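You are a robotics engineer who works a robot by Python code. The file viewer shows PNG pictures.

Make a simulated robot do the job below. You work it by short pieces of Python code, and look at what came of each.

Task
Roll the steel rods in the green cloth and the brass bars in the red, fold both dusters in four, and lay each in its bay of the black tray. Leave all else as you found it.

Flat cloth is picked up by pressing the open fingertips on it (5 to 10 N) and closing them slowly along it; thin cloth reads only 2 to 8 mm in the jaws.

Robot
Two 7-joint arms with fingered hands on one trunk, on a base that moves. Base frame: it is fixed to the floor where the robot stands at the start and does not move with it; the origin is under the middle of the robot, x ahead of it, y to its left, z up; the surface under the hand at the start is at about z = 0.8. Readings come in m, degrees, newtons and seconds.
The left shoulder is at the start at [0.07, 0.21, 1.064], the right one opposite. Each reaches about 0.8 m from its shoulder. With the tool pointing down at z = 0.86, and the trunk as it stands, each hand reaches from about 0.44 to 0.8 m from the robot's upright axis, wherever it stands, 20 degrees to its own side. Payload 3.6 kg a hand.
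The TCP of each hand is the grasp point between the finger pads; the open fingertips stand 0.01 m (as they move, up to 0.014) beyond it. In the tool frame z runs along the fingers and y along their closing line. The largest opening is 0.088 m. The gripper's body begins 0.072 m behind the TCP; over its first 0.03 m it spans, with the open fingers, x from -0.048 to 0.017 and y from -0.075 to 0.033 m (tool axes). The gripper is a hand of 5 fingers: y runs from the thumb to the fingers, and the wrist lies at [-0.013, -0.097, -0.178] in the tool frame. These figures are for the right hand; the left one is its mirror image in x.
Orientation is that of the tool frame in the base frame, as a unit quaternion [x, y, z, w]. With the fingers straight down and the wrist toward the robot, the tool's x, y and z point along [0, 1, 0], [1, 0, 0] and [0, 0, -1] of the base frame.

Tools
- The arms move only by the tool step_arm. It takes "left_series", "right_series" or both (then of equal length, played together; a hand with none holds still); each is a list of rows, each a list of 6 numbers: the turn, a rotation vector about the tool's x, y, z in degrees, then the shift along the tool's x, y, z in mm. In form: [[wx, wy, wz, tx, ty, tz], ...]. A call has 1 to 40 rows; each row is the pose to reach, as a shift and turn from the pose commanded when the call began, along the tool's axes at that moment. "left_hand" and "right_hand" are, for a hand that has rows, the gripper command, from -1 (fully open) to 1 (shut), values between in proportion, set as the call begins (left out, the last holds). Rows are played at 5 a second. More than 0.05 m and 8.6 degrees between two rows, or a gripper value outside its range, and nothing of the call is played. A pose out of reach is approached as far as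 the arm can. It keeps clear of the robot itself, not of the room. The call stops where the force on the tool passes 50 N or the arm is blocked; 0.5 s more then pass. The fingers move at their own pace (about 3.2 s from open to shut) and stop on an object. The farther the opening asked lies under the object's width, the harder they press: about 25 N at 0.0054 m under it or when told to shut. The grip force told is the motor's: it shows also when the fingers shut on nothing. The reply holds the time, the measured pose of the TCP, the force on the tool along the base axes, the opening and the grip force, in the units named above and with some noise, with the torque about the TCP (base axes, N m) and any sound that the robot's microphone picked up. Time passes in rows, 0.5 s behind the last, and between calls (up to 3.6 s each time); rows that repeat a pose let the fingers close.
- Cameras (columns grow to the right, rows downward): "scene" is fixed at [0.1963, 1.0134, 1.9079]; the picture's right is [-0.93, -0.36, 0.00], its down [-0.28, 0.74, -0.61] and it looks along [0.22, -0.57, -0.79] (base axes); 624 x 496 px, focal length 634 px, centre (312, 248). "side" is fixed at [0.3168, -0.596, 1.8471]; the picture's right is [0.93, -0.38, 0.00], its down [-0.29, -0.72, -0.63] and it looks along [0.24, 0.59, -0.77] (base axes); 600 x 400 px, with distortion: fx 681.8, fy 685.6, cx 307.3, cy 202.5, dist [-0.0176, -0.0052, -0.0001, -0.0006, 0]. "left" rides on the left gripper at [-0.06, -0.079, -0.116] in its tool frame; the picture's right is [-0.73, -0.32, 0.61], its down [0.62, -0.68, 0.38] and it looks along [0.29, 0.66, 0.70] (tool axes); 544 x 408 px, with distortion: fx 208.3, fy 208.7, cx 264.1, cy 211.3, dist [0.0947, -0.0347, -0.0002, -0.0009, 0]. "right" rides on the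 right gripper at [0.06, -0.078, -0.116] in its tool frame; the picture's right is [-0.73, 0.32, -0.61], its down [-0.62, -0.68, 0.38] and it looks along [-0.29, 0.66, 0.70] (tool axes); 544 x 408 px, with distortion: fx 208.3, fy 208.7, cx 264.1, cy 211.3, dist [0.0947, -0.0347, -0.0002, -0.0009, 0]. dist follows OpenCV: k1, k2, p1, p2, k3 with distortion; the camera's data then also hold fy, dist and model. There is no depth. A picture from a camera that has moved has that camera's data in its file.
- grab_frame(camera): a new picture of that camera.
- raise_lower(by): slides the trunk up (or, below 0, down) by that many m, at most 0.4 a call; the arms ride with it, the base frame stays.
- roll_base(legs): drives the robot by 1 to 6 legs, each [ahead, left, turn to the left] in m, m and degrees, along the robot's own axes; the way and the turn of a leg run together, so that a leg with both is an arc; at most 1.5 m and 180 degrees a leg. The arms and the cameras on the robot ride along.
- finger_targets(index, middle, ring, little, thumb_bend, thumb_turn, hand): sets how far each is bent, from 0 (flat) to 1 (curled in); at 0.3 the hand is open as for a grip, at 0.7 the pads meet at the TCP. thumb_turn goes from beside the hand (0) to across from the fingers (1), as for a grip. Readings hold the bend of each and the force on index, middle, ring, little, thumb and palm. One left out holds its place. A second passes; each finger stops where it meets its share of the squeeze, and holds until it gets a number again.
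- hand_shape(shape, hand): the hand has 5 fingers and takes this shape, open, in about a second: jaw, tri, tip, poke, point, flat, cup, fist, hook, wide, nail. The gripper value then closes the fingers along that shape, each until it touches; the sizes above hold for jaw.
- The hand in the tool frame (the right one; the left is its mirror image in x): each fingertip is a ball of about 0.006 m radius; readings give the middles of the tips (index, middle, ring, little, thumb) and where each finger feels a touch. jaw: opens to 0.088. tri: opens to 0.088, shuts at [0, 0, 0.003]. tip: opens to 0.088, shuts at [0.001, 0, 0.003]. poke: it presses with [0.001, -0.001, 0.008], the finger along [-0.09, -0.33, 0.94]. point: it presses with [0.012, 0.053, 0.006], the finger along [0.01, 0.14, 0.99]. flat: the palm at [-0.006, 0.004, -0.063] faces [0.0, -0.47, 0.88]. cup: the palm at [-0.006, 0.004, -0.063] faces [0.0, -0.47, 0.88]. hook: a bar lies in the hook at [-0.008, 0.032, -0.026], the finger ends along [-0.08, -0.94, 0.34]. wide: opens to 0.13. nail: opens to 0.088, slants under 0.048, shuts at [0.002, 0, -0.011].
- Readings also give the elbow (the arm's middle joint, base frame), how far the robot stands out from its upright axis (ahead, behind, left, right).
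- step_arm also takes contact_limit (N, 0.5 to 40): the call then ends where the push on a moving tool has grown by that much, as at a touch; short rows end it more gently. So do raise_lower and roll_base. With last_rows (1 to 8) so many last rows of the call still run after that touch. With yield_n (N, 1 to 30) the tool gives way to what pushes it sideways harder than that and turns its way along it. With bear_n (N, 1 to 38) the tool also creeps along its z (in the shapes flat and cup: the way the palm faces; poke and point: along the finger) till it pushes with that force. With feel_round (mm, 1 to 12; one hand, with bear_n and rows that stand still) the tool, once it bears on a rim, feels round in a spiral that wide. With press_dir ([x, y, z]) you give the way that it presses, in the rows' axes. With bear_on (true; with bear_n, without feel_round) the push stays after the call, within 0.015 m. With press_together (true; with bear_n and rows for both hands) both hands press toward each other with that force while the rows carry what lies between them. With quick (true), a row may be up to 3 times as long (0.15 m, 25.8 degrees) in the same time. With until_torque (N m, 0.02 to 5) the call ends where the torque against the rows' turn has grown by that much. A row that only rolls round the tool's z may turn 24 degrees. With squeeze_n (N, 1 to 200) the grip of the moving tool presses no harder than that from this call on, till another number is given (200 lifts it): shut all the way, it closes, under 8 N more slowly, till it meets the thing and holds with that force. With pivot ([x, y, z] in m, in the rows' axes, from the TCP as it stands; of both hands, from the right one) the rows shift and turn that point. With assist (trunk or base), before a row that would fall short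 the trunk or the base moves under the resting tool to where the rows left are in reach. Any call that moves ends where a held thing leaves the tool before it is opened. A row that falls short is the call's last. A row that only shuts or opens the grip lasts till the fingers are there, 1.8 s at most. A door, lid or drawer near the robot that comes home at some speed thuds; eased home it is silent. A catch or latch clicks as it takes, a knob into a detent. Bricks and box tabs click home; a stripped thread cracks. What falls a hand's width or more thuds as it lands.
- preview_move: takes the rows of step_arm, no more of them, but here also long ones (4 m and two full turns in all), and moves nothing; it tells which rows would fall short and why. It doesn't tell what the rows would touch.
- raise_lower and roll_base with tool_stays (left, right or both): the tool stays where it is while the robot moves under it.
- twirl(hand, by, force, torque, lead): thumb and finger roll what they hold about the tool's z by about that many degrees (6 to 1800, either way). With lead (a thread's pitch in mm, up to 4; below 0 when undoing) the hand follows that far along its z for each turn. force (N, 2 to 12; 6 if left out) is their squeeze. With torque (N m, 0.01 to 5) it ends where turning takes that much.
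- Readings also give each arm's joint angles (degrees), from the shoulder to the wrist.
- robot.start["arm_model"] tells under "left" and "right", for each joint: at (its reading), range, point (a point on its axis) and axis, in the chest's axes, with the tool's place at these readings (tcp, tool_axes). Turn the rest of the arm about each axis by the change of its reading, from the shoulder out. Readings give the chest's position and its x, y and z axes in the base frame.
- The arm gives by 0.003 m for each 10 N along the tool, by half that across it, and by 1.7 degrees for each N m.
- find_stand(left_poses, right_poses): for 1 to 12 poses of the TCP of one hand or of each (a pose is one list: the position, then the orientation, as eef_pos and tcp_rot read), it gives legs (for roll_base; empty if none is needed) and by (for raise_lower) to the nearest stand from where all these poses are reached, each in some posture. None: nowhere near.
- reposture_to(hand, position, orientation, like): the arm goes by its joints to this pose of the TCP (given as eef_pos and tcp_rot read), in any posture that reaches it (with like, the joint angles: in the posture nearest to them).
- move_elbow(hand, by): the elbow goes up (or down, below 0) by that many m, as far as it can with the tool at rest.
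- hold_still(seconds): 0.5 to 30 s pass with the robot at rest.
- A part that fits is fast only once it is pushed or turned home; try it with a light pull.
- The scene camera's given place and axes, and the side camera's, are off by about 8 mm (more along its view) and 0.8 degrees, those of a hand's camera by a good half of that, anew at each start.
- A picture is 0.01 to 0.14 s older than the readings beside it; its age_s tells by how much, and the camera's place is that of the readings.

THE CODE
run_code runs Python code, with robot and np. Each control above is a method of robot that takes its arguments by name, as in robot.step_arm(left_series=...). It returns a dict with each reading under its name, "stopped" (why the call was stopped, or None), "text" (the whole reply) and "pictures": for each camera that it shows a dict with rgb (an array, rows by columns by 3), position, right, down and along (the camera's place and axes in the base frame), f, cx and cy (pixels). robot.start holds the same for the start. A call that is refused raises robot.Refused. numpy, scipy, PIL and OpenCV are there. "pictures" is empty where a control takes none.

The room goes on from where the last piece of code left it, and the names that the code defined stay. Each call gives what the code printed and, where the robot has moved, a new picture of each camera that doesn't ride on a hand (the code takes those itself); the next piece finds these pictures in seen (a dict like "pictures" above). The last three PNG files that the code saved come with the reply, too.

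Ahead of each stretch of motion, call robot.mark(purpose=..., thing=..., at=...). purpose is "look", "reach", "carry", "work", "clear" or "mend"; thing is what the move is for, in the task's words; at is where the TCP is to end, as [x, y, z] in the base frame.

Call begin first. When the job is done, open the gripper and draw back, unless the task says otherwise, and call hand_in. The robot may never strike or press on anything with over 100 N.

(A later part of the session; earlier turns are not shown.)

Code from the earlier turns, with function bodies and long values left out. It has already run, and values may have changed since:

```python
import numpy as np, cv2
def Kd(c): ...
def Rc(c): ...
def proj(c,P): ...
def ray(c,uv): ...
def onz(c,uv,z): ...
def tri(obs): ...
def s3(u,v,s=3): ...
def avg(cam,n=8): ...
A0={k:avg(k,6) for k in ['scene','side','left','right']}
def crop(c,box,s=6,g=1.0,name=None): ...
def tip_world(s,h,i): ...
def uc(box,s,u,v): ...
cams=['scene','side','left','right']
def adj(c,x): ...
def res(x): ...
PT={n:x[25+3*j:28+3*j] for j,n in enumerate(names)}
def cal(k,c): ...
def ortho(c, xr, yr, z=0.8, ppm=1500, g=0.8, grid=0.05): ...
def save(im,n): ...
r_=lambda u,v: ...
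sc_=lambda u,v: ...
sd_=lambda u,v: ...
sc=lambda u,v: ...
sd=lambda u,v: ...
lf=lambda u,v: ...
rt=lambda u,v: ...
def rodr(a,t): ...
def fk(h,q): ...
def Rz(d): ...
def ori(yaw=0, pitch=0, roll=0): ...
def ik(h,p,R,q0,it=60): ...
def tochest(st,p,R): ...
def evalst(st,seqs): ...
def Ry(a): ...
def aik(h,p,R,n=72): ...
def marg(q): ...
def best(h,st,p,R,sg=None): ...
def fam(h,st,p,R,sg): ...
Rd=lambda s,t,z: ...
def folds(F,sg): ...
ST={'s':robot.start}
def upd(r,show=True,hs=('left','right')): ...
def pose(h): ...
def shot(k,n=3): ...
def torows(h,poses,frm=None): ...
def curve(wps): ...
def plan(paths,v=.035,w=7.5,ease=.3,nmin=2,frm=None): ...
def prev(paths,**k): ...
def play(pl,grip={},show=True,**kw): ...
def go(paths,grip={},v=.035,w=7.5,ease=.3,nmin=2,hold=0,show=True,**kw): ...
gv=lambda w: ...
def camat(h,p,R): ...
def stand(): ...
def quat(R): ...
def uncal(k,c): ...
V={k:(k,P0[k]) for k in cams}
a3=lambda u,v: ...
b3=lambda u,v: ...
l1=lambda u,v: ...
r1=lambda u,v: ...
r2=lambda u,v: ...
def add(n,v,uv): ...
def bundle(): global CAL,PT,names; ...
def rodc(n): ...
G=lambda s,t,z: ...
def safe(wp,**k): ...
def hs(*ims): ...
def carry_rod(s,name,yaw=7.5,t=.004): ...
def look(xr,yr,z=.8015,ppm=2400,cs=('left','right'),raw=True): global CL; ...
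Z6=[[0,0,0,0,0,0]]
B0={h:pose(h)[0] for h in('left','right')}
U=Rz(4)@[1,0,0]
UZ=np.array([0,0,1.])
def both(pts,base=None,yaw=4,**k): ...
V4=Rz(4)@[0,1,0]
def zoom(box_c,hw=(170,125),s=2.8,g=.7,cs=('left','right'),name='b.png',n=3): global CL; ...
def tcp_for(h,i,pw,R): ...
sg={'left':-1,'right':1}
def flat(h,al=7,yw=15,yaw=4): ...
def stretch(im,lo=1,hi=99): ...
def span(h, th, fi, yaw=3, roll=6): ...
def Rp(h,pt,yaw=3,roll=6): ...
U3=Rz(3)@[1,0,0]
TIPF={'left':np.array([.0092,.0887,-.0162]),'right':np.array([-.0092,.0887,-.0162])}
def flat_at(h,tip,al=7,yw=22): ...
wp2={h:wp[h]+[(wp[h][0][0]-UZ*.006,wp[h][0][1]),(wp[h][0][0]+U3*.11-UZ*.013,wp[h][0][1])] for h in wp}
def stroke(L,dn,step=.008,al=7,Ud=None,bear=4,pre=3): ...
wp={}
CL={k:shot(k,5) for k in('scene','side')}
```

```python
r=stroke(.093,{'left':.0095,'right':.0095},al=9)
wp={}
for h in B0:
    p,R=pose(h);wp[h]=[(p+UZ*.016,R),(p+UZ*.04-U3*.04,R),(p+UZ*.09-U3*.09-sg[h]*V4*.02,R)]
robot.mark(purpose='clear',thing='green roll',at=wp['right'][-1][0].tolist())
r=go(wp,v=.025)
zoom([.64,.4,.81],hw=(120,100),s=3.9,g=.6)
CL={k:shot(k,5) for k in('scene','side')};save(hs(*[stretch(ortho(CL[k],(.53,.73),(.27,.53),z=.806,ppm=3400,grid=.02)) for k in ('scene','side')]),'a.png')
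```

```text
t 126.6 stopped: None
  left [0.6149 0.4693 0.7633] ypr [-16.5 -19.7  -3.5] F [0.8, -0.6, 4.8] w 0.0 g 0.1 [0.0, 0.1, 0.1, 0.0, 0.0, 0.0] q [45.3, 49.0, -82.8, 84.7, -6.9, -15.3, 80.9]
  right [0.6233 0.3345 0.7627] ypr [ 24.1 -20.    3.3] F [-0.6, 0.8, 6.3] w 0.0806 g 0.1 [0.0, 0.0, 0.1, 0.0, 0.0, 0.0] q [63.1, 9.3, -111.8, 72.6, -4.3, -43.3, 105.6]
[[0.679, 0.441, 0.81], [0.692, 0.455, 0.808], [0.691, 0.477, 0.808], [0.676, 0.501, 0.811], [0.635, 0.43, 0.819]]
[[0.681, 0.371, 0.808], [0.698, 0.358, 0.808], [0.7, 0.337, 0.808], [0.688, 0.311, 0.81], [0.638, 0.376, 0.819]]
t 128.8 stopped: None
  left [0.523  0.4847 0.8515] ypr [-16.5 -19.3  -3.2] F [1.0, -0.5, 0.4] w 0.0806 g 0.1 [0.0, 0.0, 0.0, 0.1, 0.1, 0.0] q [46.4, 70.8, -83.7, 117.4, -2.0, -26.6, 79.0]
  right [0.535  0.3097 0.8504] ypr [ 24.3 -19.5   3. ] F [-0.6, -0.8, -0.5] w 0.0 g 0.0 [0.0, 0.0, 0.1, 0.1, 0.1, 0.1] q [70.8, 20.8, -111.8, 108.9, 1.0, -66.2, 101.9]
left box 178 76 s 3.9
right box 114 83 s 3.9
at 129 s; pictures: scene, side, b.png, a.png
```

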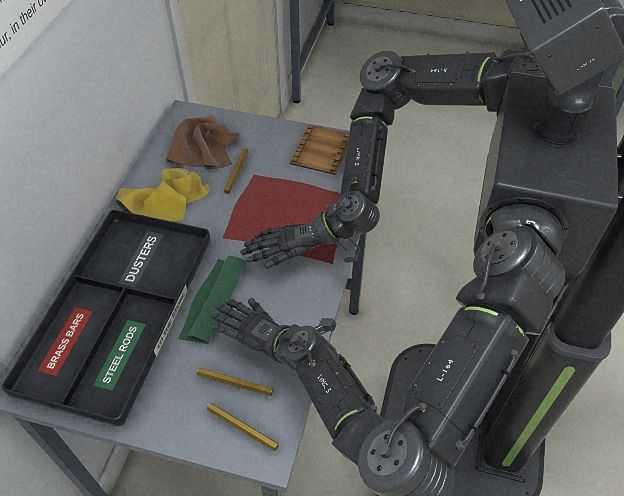

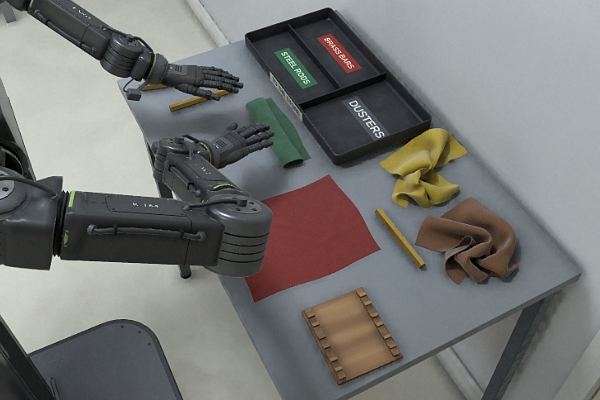

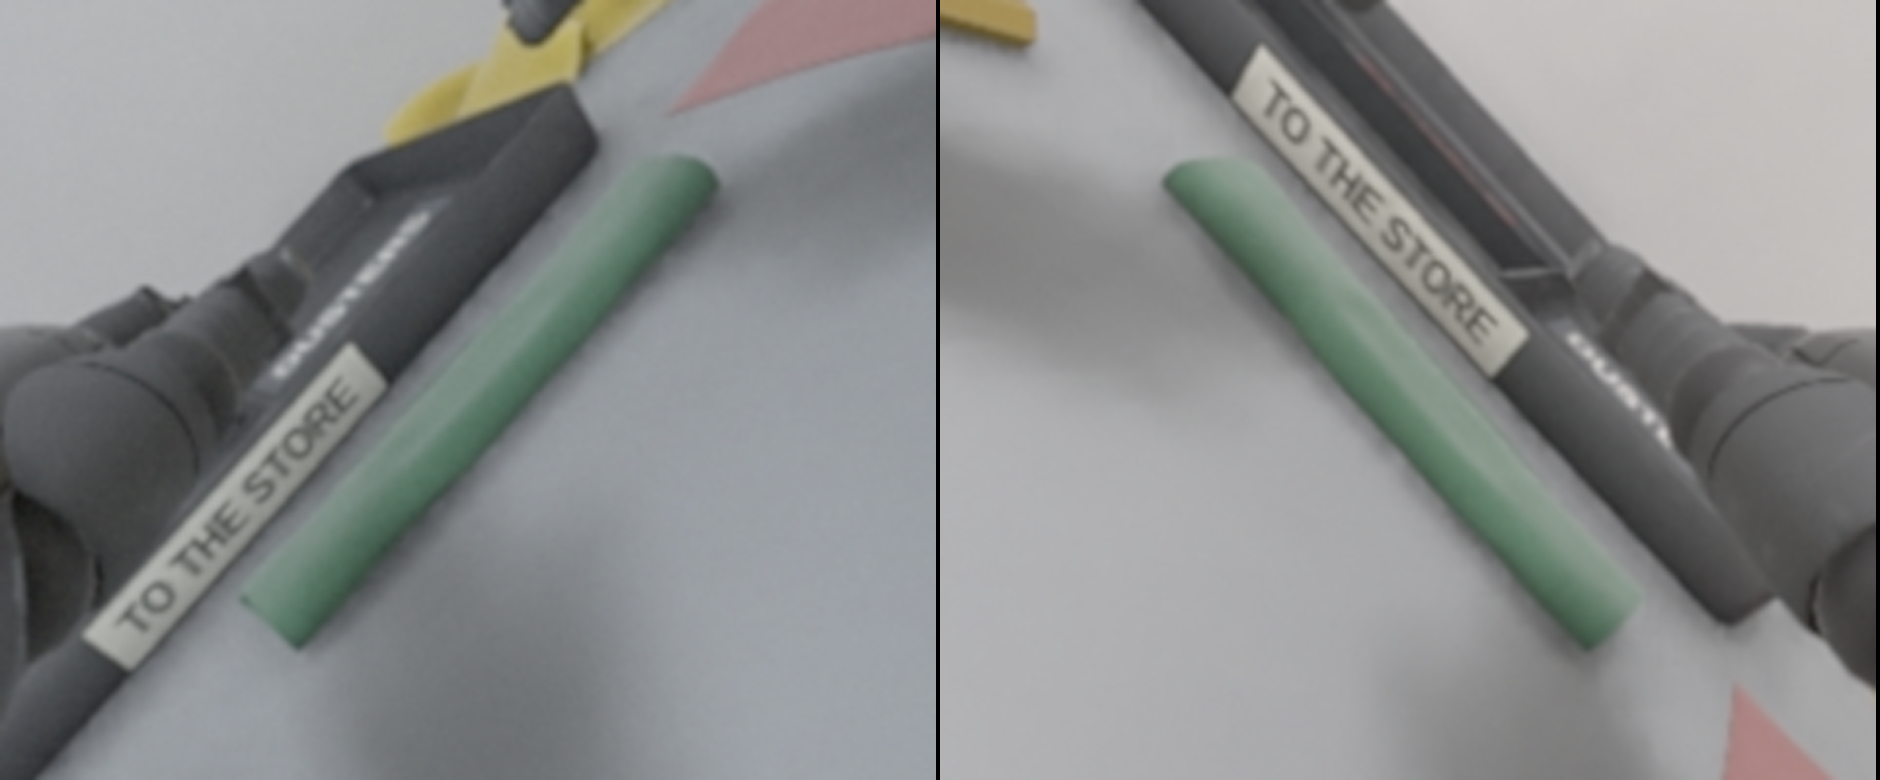

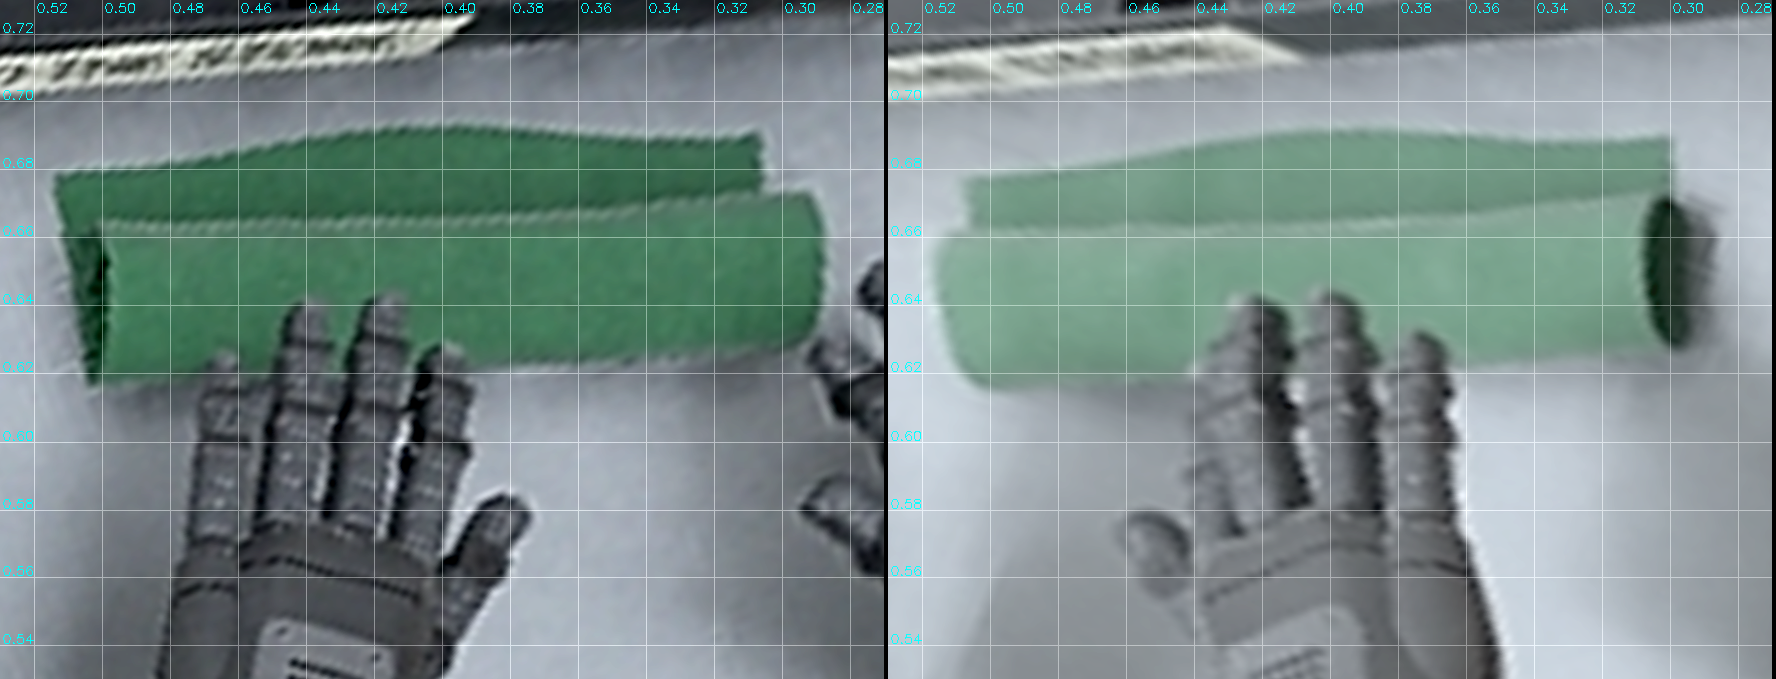

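```python
C0={k:cal(k,A0[k]) for k in cams}
Lc1=cal('left',V['L1'][1]);R3c=cal('right',V['R3'][1]);R2c=cal('right',V['R2'][1])
E={'b1n':[sc(816,1177),sd(512,327),lf(678,964),(Lc1,l1(369,860))],'b1f':[sc(593,1113),sd(700,268),(Lc1,l1(170,613))],'b2n':[sc(828,1341),lf(577,1142),(Lc1,l1(230,1072))],'b2f':[sc(627,1218),sd(612,238),lf(587,866),(Lc1,l1(124,746))],'b3l':[sc(681,574),sd(1134,633),rt(390,197),lf(1033,194),(R2c,r2(327,572))],'b3r':[sc(737,449),sd(1269,800),rt(655,421),(R2c,r2(403,755)),(R3c,r2(645,692))]}
for k,o in E.items():
    p,e=tri(o);PT[k]=p;print(k,p,np.abs(e).max())
def bar(a,b):
    c=(PT[a]+PT[b])/2;d=PT[b]-PT[a];return c,np.degrees(np.arctan2(d[1],d[0]))
b1,y1=bar('b1n','b1f');b2,y2=bar('b2n','b2f');b3,y3=bar('b3r','b3l');print(b1,y1,b2,y2,b3,y3)
RB1=ori(y1-90);RB3=ori(y3-90,-4)
g1=b1-.003*RB1[:,0];g1[2]=.8115
g3=b3+.004*RB3[:,0]-.001*RB3[:,1];g3[2]=.812
wp={'left':[((.535,.53,.88),ori(-50,-8)),(g1+UZ*.04,RB1),(g1+UZ*.018,RB1)],'right':[((.63,.17,.88),ori(15,-12)),(g3+UZ*.045-U*.008,RB3),(g3+UZ*.018,RB3)]}
print(safe(wp))
```

```text
b1n [0.4591 0.5574 0.8082] 1.0
b1f [0.6087 0.5653 0.8068] 0.5
b2n [0.4114 0.6521 0.8101] 0.6
b2f [0.5562 0.6228 0.8087] 0.4
b3l [0.7554 0.1177 0.808 ] 1.0
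b3r [ 0.7729 -0.0284  0.8064] 1.3
[0.5339 0.5614 0.8075] 3.025831040591568 [0.4838 0.6374 0.8094] -11.431689206629121 [0.7641 0.0447 0.8072] 96.81744635581029
True
at 129 s; pictures: scene, side
```

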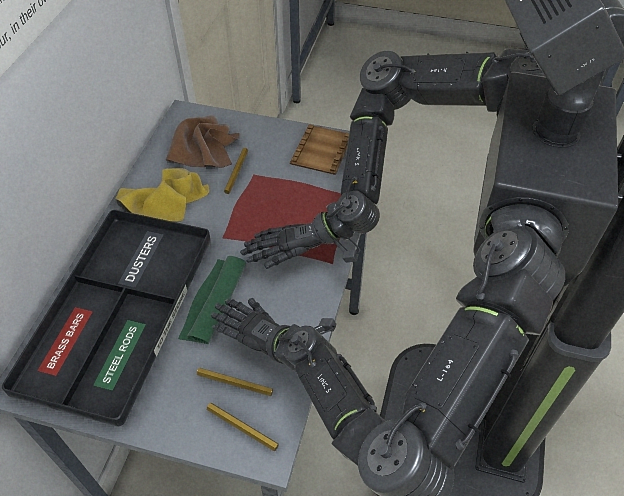

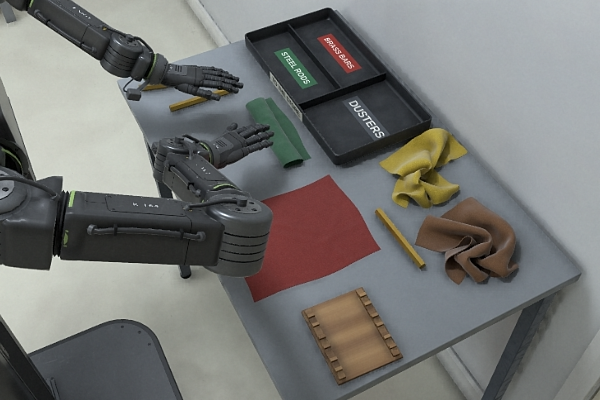

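```python
robot.mark(purpose='reach',thing='brass bars',at=g3.tolist())
upd(robot.hand_shape(shape='jaw',hand='left'),False);upd(robot.hand_shape(shape='jaw',hand='right'),False)
r=go(wp,{'left':gv(.026),'right':gv(.023)},v=.035,w=7)
CL={k:shot(k) for k in('left','right')}
save(hs(ortho(CL['left'],(.40,.64),(.50,.68),z=.8075,ppm=3000,grid=.02),ortho(CL['right'],(.70,.85),(-.05,.14),z=.8075,ppm=3000,grid=.02)),'a.png')
```

```text
t 136.5 stopped: None
  left [0.5317 0.5612 0.8294] ypr [-86.9  -0.1  -0.1] F [-0.4, -0.3, 0.2] w 0.0274 g 0.1 [0.1, 0.1, 0.0, 0.1, 0.0, 0.0] q [59.4, 57.1, -79.6, 74.1, 117.8, -65.0, -89.4]
  right [0.7643 0.05   0.8301] ypr [ 7.1 -4.   0.2] F [-0.6, -0.5, 0.8] w 0.0224 g 0.1 [0.0, 0.0, 0.0, 0.0, 0.0, 0.0] q [82.1, 30.5, -118.7, 61.4, 58.3, -26.4, 60.1]
at 136 s; pictures: scene, side, a.png
```

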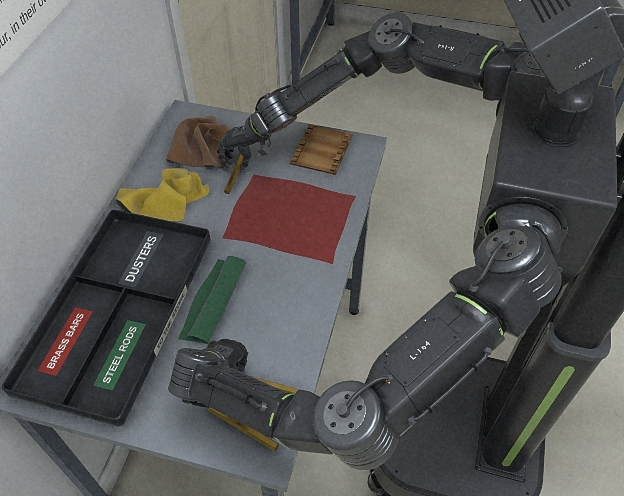

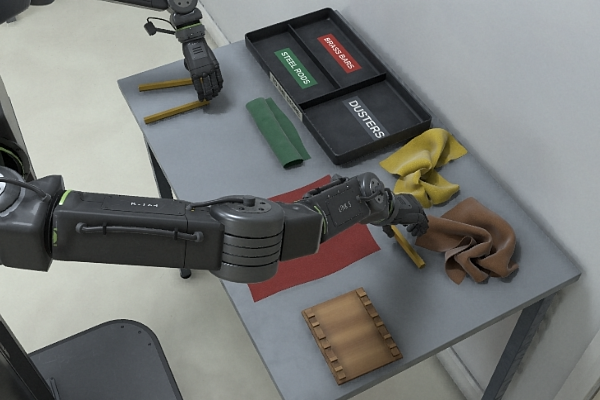

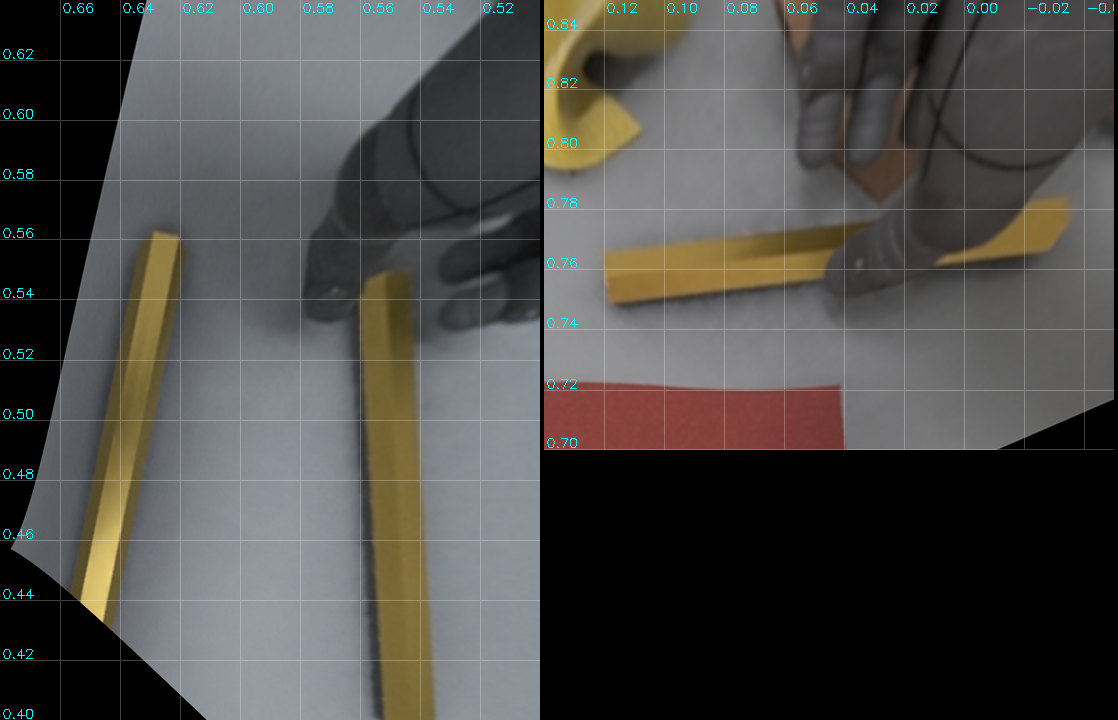

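```python
print(ST['s']['text'][:300])
sd0=shot('side',5);sc0=shot('scene',5)
save(hs(ortho(sd0,(.36,.70),(.48,.70),z=.8075,ppm=2600,grid=.02),ortho(sc0,(.36,.70),(.48,.70),z=.8075,ppm=2600,grid=.02),ortho(CL['left'],(.36,.70),(.48,.70),z=.8075,ppm=2600,grid=.02)),'a.png')
crop(CL['left'],(0,0,544,408),2,.8,'b.png');
```

```text
clock: 136.5
left_eef_pos: [0.5317, 0.5612, 0.8294]
left_tcp_rot: [1.0, 0.027, -0.001, 0.001]
left_wrist_force: [-0.4, -0.3, 0.2]
left_ft_torque: [0.05, -0.05, 0.03]
left_width: 0.0274
left_finger_force: 0.1
left_shape: jaw
left_bend: [0.59, 0.58, 0.58, 0.58, 0.58, 1.0]
left_finger forces: [0.1, 0.1
at 136 s; pictures: a.png, b.png
```

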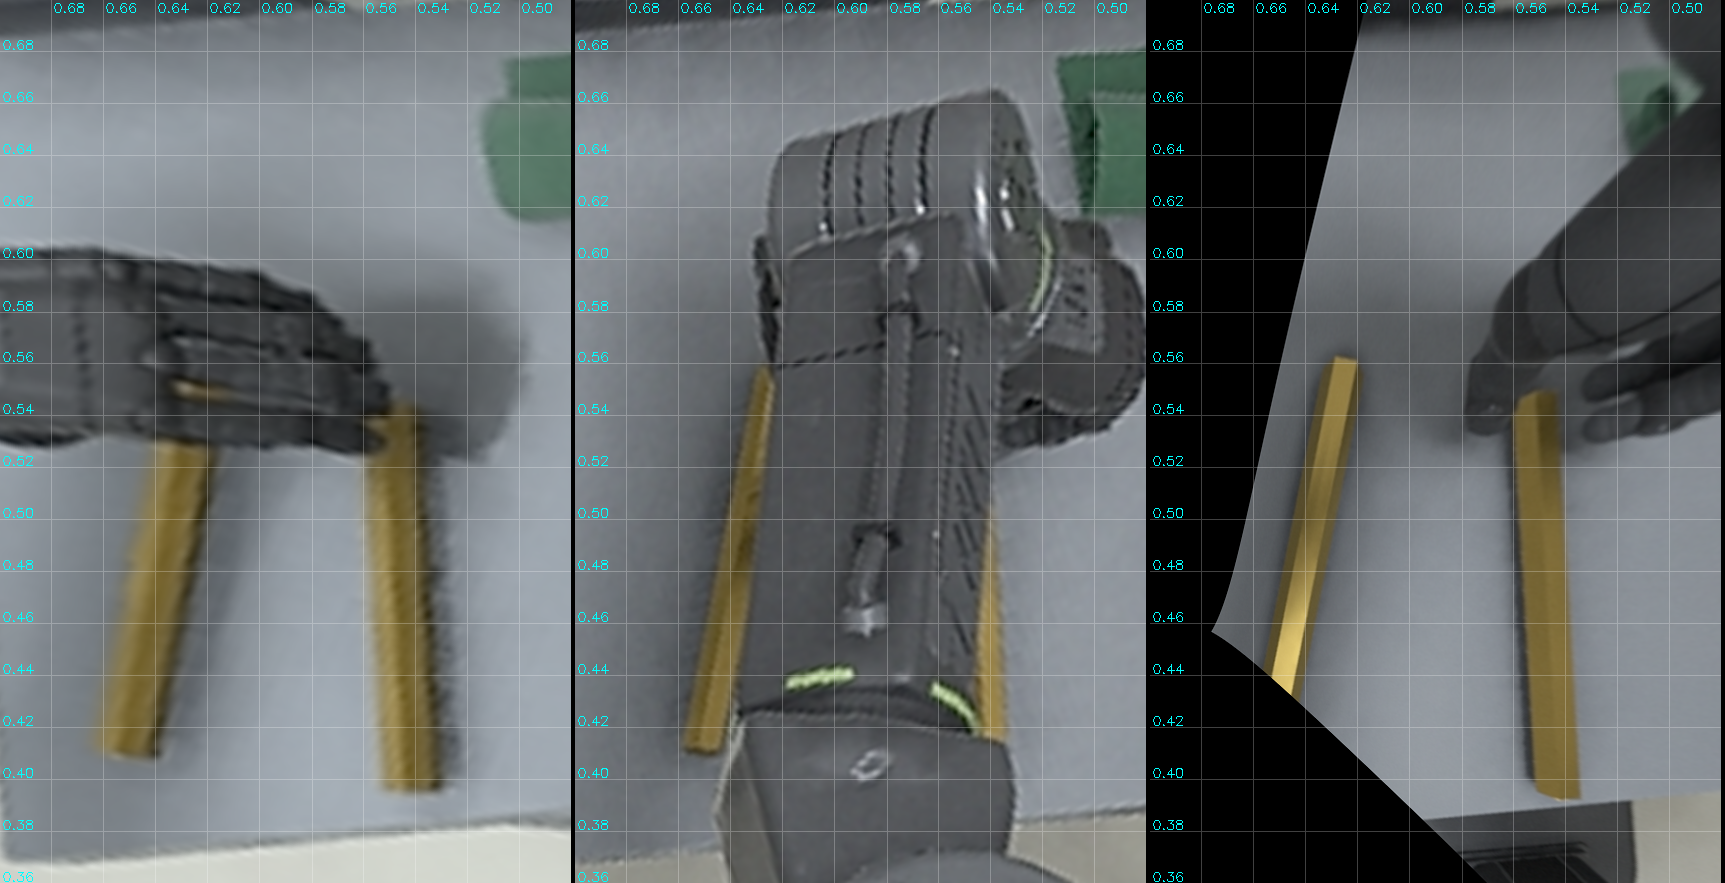

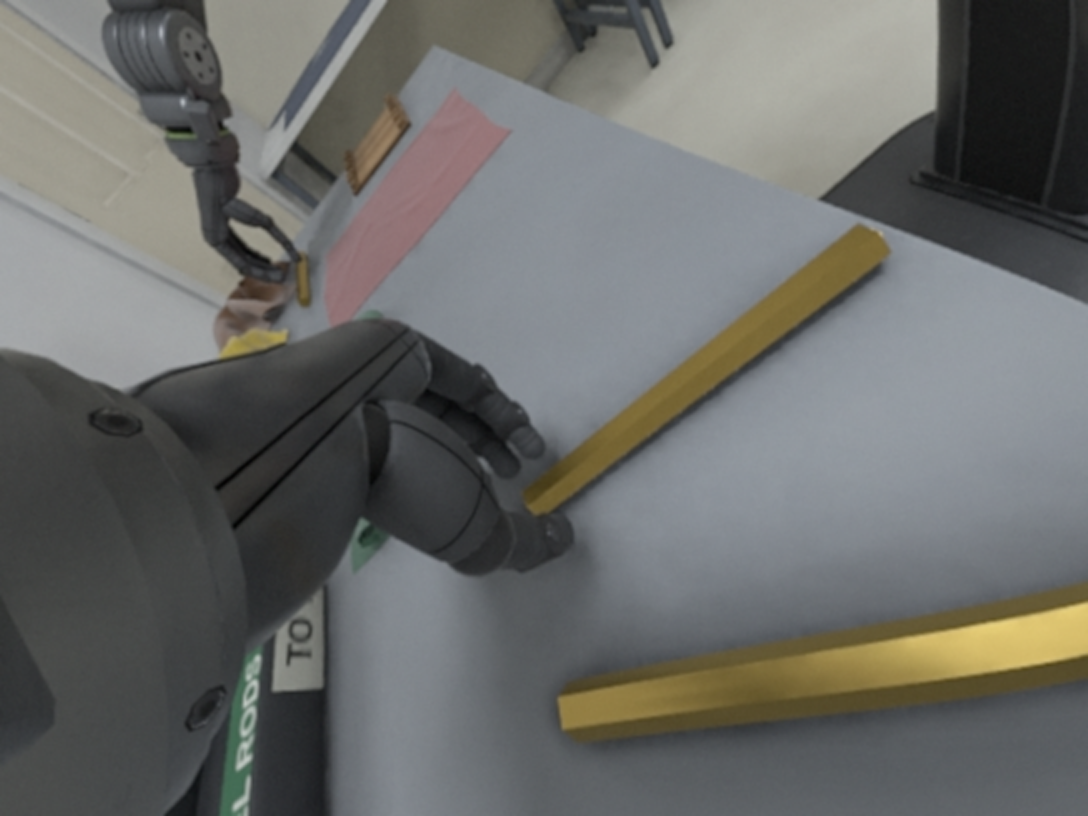

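```python
b1=np.array([.470,.5465,.8075]);g1=b1-.003*RB1[:,0];g1[2]=.8115
b3=np.array([.765,.0445,.807]);RB3=ori(6.8,0);g3=b3+.004*RB3[:,0]-.0005*RB3[:,1];g3[2]=.8115
wp={'left':[(g1+UZ*.018+[.012,.003,0],RB1),(g1+UZ*.012,RB1),(g1,RB1)],'right':[(g3+UZ*.01,RB3),(g3,RB3)]}
if safe(wp,v=.015):
    robot.mark(purpose='reach',thing='brass bars',at=g1.tolist())
    go(wp,v=.015,show=False)
    r=upd(robot.step_arm(left_series=Z6*4,right_series=Z6*4,left_hand=1,right_hand=1,squeeze_n=14));print(r['left_fingertips'],r['right_fingertips'])
    CL={k:shot(k) for k in('left','right')};save(hs(*[crop(CL[k],(110,80,440,360),2.8,.8) for k in CL]),'a.png')
```

```text
t 140.5 stopped: None
  left [0.4666 0.5468 0.8123] ypr [-87.4   0.2   0.3] F [-0.5, 0.8, 3.0] w 0.012 g 5.0 [2.1, 0.8, 0.6, 0.0, 3.9, 0.1] q [52.9, 66.3, -80.4, 90.7, 115.1, -55.8, -86.1]
  right [0.7637 0.0481 0.8127] ypr [ 6.6 -0.1 -0.2] F [-1.5, 0.5, 2.7] w 0.0095 g 5.1 [2.8, 1.3, 0.6, 0.0, 4.9, 0.0] q [80.8, 26.6, -120.9, 53.9, 72.2, -25.9, 48.7]
[[-0.0056, 0.0108, 0.0026], [0.0095, 0.0103, 0.0033], [0.0231, 0.0067, 0.0002], [0.0363, 0.0079, -0.011], [-0.0005, -0.0129, 0.0013]] [[0.005, 0.0118, 0.0024], [-0.0098, 0.0114, 0.0037], [-0.0222, 0.0079, -0.0001], [-0.036, 0.0075, -0.0096], [-0.0003, -0.0113, 0.0026]]
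at 141 s; pictures: scene, side, a.png
```

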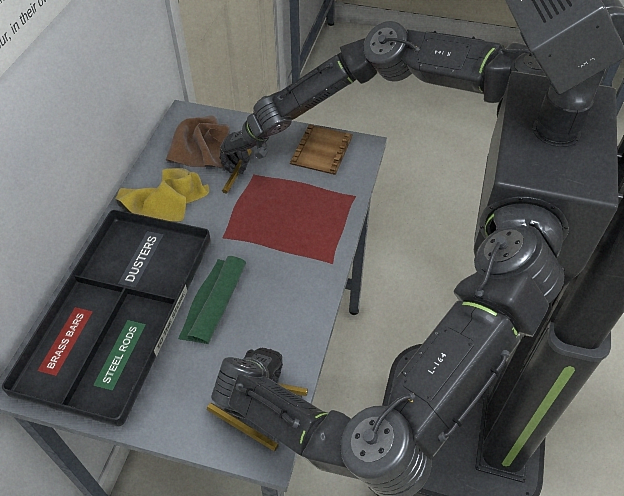

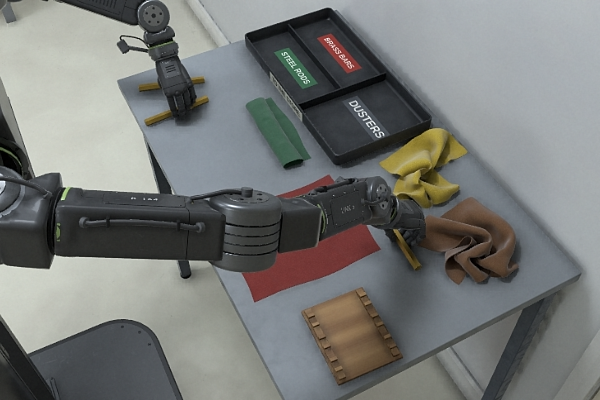

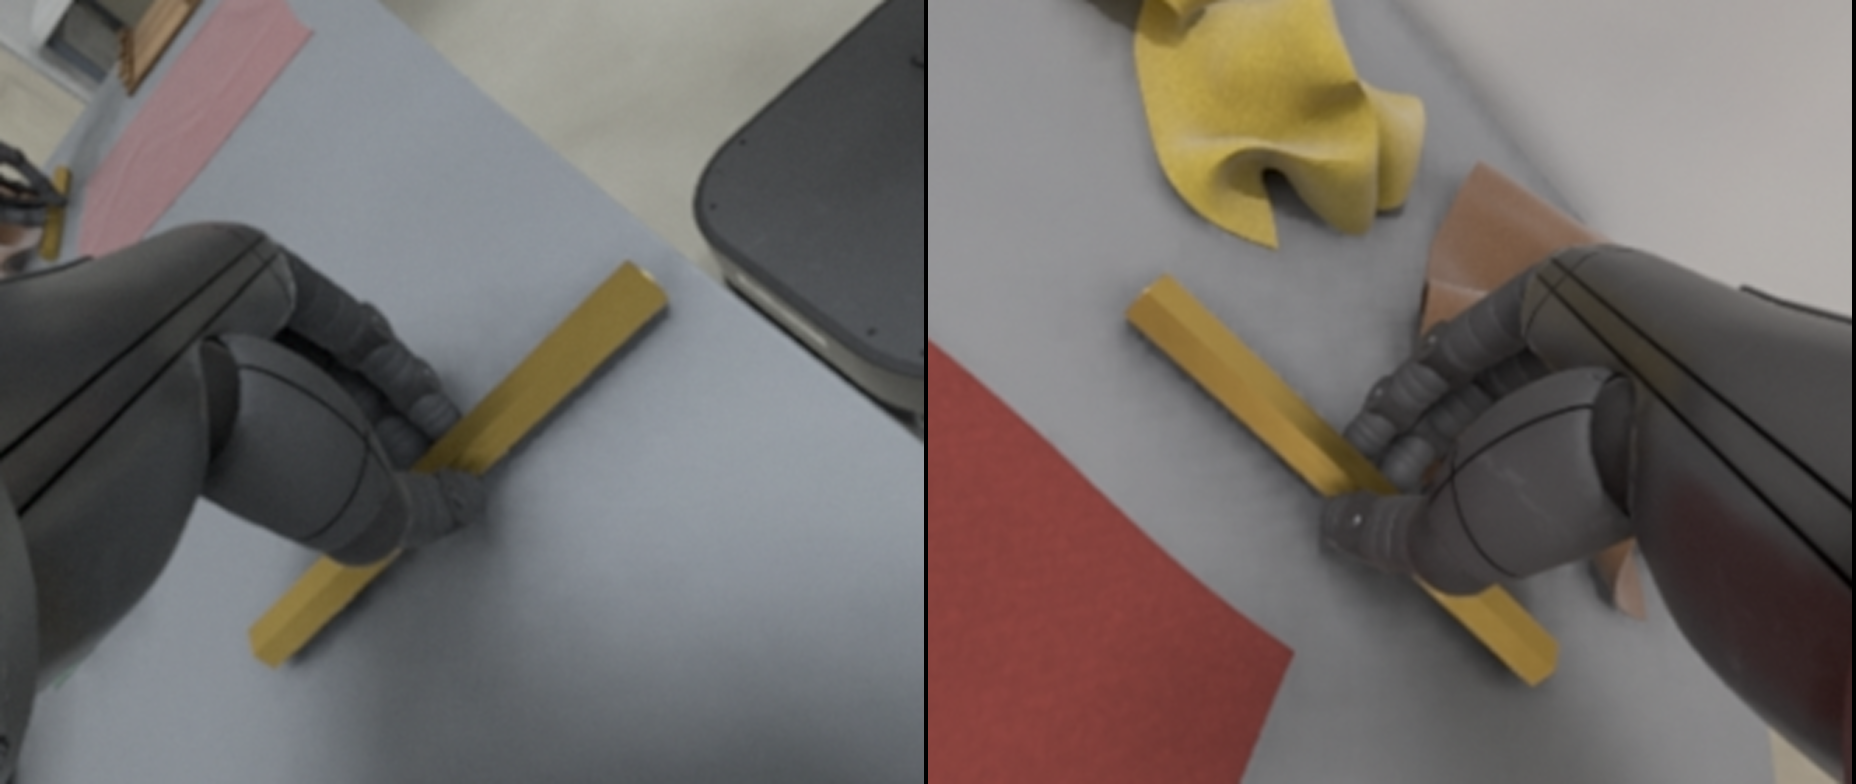

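```python
robot.mark(purpose='mend',thing='low grip on the brass bars',at=g1.tolist())
rows=[[0,0,0,0,0,0],[0,0,0,0,0,1.5],[0,0,0,0,0,3.2],[0,0,0,0,0,3.2]]
r=upd(robot.step_arm(left_series=rows,right_series=rows,left_hand=gv(.018),right_hand=gv(.018)))
r=upd(robot.step_arm(left_series=Z6*5,right_series=Z6*5,left_hand=1,right_hand=1,squeeze_n=14));print(r['left_fingertips'],r['right_fingertips'])
```

```text
t 142.8 stopped: None
  left [0.467  0.5464 0.8096] ypr [-87.4   0.2   0.3] F [0.4, 0.3, 4.7] w 0.0196 g 0.1 [1.1, 0.5, 0.0, 0.0, 2.6, 0.0] q [52.6, 65.9, -80.4, 90.3, 115.0, -55.6, -86.3]
  right [0.7635 0.0489 0.8102] ypr [ 6.8  0.  -0.2] F [-1.3, -1.2, 5.5] w 0.0182 g 0.1 [0.0, 0.0, 0.1, 0.0, 4.0, 0.0] q [80.3, 26.2, -120.7, 53.3, 72.5, -25.7, 48.3]
t 144.6 stopped: None
  left [0.4668 0.5455 0.8102] ypr [-87.5   0.2   0.5] F [-0.5, -1.5, 6.2] w 0.0092 g 14.0 [7.3, 4.1, 3.7, 0.1, 13.1, 0.1] q [52.7, 65.9, -80.4, 90.4, 115.0, -55.6, -86.4]
  right [0.7637 0.0489 0.8102] ypr [ 6.8 -0.1 -0.2] F [-1.5, -1.1, 4.4] w 0.009 g 14.1 [10.4, 3.5, 2.3, 0.0, 14.4, 0.0] q [80.3, 26.1, -120.7, 53.2, 72.4, -25.7, 48.4]
[[-0.004, 0.0111, 0.0035], [0.0085, 0.0095, 0.0031], [0.0228, 0.0059, -0.0002], [0.0352, 0.0061, -0.0099], [-0.0003, -0.0136, 0.0024]] [[0.0047, 0.0121, 0.0035], [-0.0091, 0.0102, 0.0028], [-0.023, 0.0068, -0.0001], [-0.0365, 0.0071, -0.0102], [0.0011, -0.0119, 0.0034]]
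at 145 s; pictures: scene, side
```

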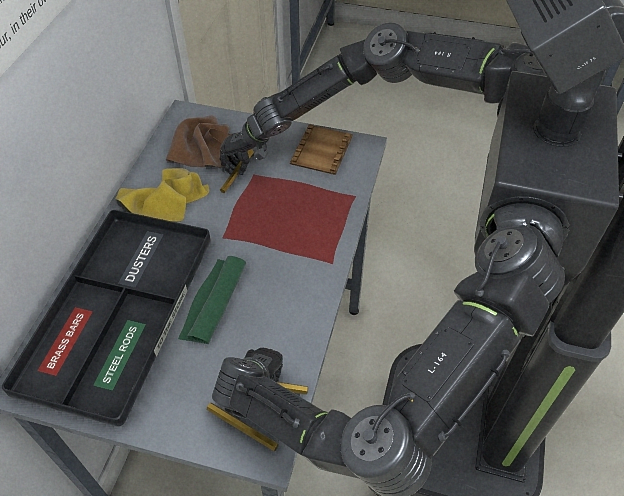

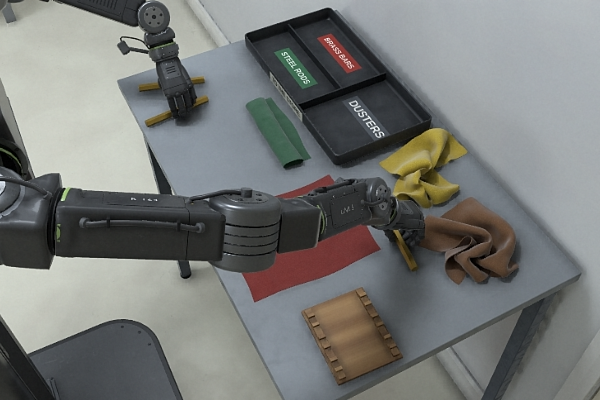

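```python
Rd=lambda s,t,z:np.r_[np.array([.459,.126])+Rz(4.1)[:2,:2]@[s,t],z]
pL,RL=pose('left');pR,RR=pose('right')
wp={'left':[(pL+UZ*.025,RL),((.48,.51,.865),ori(-70)),((.51,.40,.87),ori(-35))],'right':[(pR+UZ*.025-U*.004,RR),((.70,.08,.85),ori(8)),(Rd(.125,.003,.842),ori(11)),(Rd(.123,.003,.82),ori(11))]}
if safe(wp,v=.025,w=6):
    robot.mark(purpose='carry',thing='brass bars',at=Rd(.123,.003,.811).tolist())
    r=go(wp,v=.025,w=6);print(r['left_fingertips'],r['right_fingertips'])
    CL={k:shot(k) for k in('left','right')};save(hs(ortho(CL['right'],(.45,.68),(.01,.25),z=.8168,ppm=3000,grid=.02),crop(CL['left'],(110,80,440,360),2.5,.8)),'a.png')
```

```text
t 146.1 stopped: stopped in row 5 (left hand): the held thing left the tool; the commanded pose is now the measured one
  left [0.4702 0.5384 0.8488] ypr [-83.3   0.1  -0.2] F [0.4, 0.1, -0.1] w 0.0 g 4.6 [0.0, 0.0, 0.0, 0.0, 0.1, 0.1] q [55.5, 69.2, -78.7, 96.8, 113.4, -56.0, -76.6]
  right [0.747  0.0538 0.8411] ypr [ 6.6  0.  -0.2] F [0.4, -0.7, 0.3] w 0.0 g 4.1 [0.0, 0.0, 0.0, 0.1, 0.0, 0.0] q [85.6, 31.5, -120.7, 66.1, 63.6, -30.7, 58.1]
[[-0.0054, 0.0032, 0.0042], [0.0096, 0.0036, 0.0029], [0.023, 0.0022, -0.0001], [0.0365, 0.0043, -0.0102], [0.0007, -0.0046, 0.0012]] [[0.0056, 0.0048, 0.0049], [-0.0088, 0.0043, 0.0031], [-0.0243, 0.0031, -0.0002], [-0.0355, 0.0036, -0.0101], [0.0001, -0.0044, 0.0031]]
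at 146 s; pictures: scene, side, a.png
```

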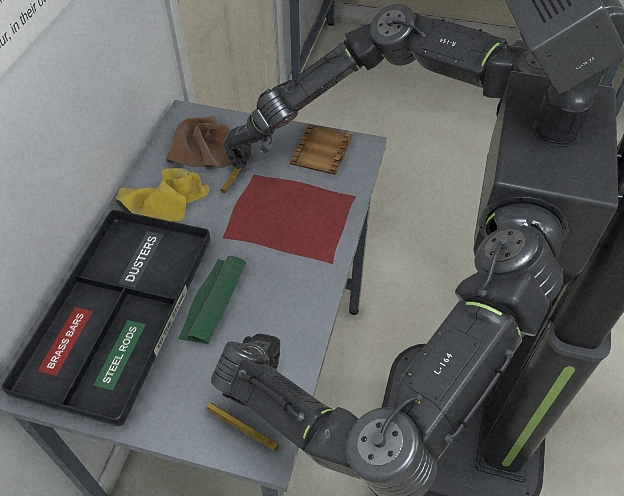

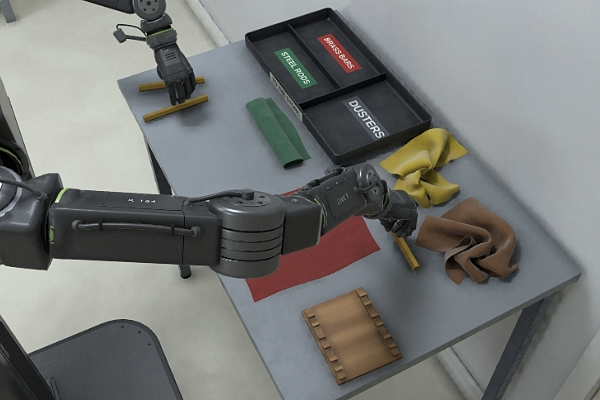

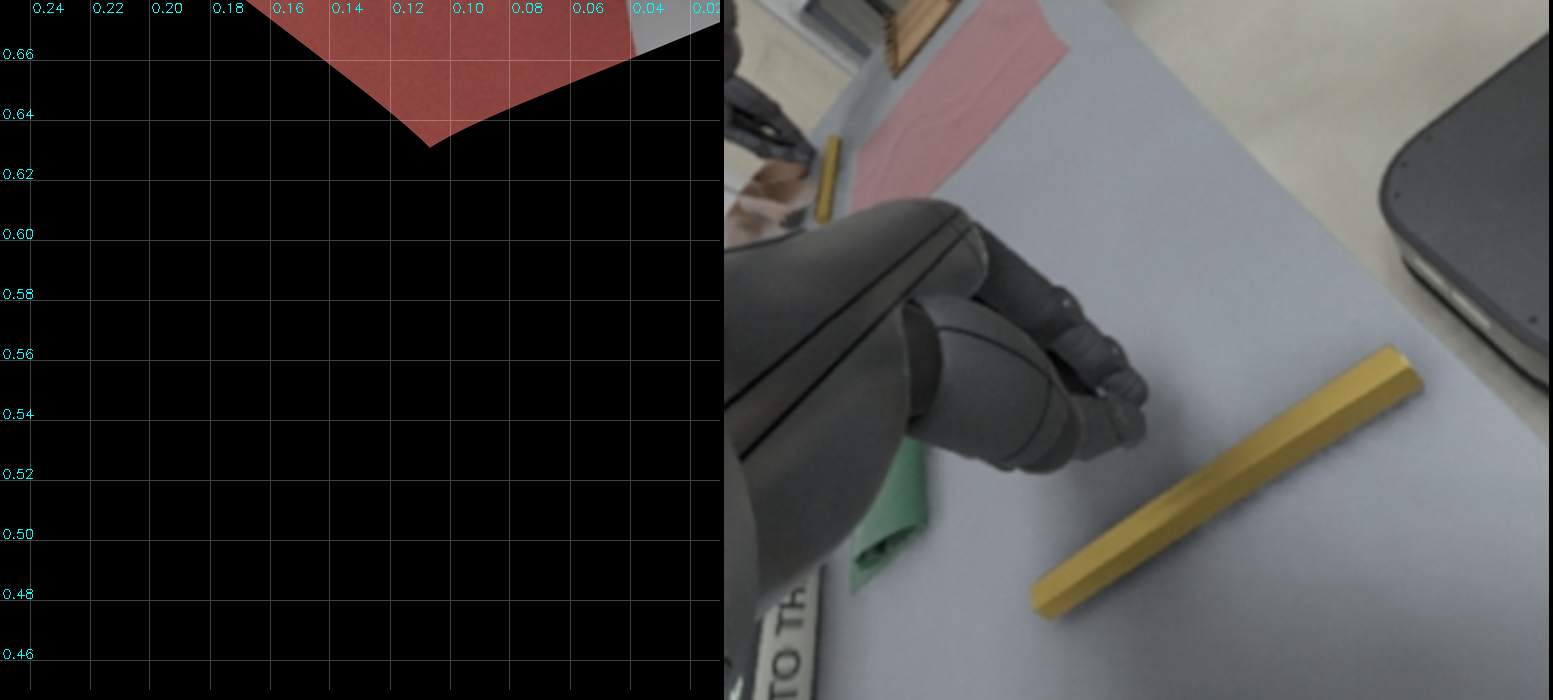

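```python
robot.mark(purpose='mend',thing='brass bars',at=g1.tolist())
upd(robot.hand_shape(shape='nail',hand='left'),False);r=upd(robot.hand_shape(shape='nail',hand='right'));print(r['left_fingertips'],r['right_fingertips'])
CL={k:shot(k) for k in('left','right')};sd0=shot('side',4)
save(hs(ortho(CL['left'],(.37,.60),(.50,.68),z=.807,ppm=3000,grid=.02),ortho(sd0,(.37,.60),(.50,.68),z=.807,ppm=3000,grid=.02),ortho(CL['right'],(.70,.85),(-.05,.14),z=.807,ppm=3000,grid=.02)),'a.png')
```

```text
t 147.9 stopped: None
  left [0.4703 0.5384 0.8486] ypr [-83.3   0.   -0.2] F [0.4, 0.0, 0.1] w 0.0823 g 0.1 [0.0, 0.0, 0.0, 0.0, 0.1, 0.0] q [55.4, 69.2, -78.7, 96.7, 113.5, -56.0, -76.7]
  right [0.7469 0.0536 0.8411] ypr [ 6.6  0.  -0.2] F [0.4, -0.7, 0.4] w 0.0801 g 0.1 [0.0, 0.1, 0.0, 0.0, 0.0, 0.1] q [85.6, 31.5, -120.7, 66.2, 63.6, -30.6, 58.1]
[[0.0003, 0.0489, 0.0019], [0.006, -0.0035, -0.04], [0.0206, -0.006, -0.0463], [0.0292, -0.0073, -0.0523], [0.0, -0.0503, 0.0013]] [[0.0012, 0.0446, 0.0046], [-0.0067, -0.0033, -0.0386], [-0.0195, -0.0068, -0.0446], [-0.0302, -0.0091, -0.0472], [-0.0007, -0.0471, 0.0019]]
at 148 s; pictures: scene, side, a.png
```

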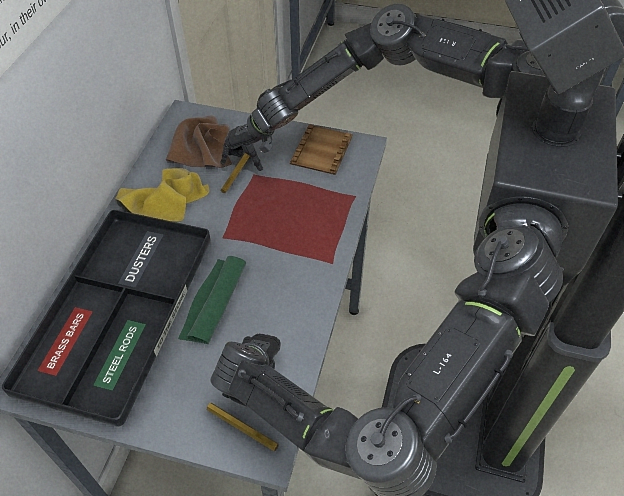

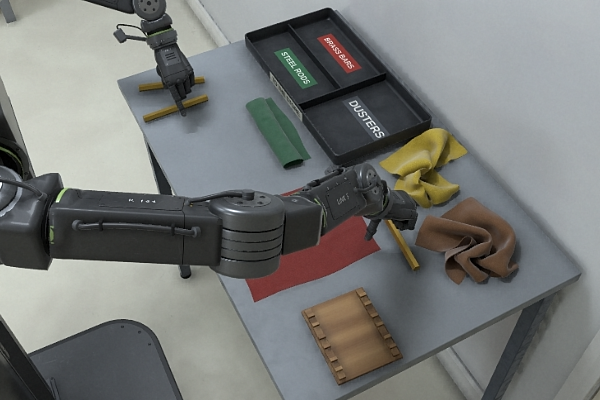

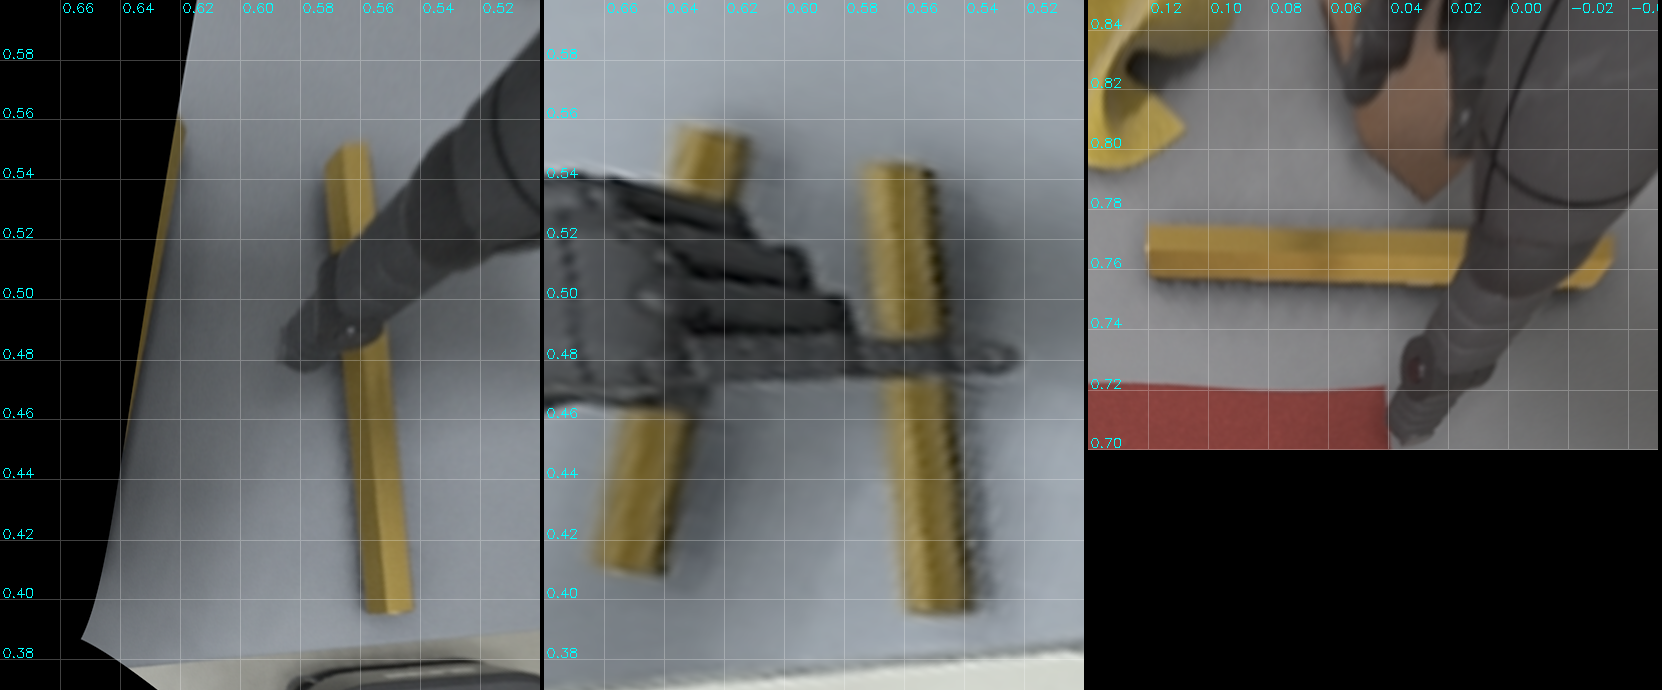

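```python
b1=np.array([.4715,.5565,.807]);RB1=ori(5-90);b3=np.array([.7642,.0445,.807]);RB3=ori(-1)
wp={'left':[(b1+UZ*.017+[-.002,0,0],RB1)],'right':[(b3+UZ*.03-[.008,0,0],RB3),(b3+UZ*.017+[0,-.002,0],RB3)]}
robot.mark(purpose='reach',thing='brass bars',at=b1.tolist())
r=go(wp,{'left':gv(.025),'right':gv(.025)},nmin=11);print(r['left_fingertips'],r['right_fingertips'])
for h in B0: print(tip_world(r,h,0),tip_world(r,h,4))
CL={k:shot(k) for k in('left','right')};save(hs(*[crop(CL[k],(110,80,440,360),2.8,.8) for k in CL]),'a.png')
```

```text
t 150.8 stopped: None
  left [0.4695 0.5565 0.8239] ypr [-84.8  -0.1   0.1] F [-0.1, -0.6, -0.1] w 0.0246 g 0.1 [0.1, 0.0, 0.0, 0.1, 0.0, 0.0] q [52.5, 67.9, -78.3, 91.1, 115.6, -56.6, -84.3]
  right [0.7644 0.043  0.8237] ypr [-0.8 -0.  -0.2] F [-1.2, 0.2, 0.5] w 0.0255 g 0.0 [0.1, 0.1, 0.0, 0.0, 0.1, 0.0] q [81.7, 27.6, -118.8, 57.0, 64.0, -32.2, 61.2]
[[-0.0017, 0.0188, -0.0107], [0.006, -0.0035, -0.04], [0.0206, -0.006, -0.0463], [0.031, -0.0072, -0.0521], [-0.0009, -0.0184, -0.0111]] [[0.0026, 0.0179, -0.0111], [-0.0066, -0.0021, -0.0386], [-0.0197, -0.0066, -0.0467], [-0.03, -0.0067, -0.0514], [0.0013, -0.019, -0.0124]]
[0.4695 0.5376 0.8346] [0.4669 0.5748 0.835 ]
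[0.7823 0.0454 0.8348] [0.7454 0.0446 0.8361]
at 151 s; pictures: scene, side, a.png
```

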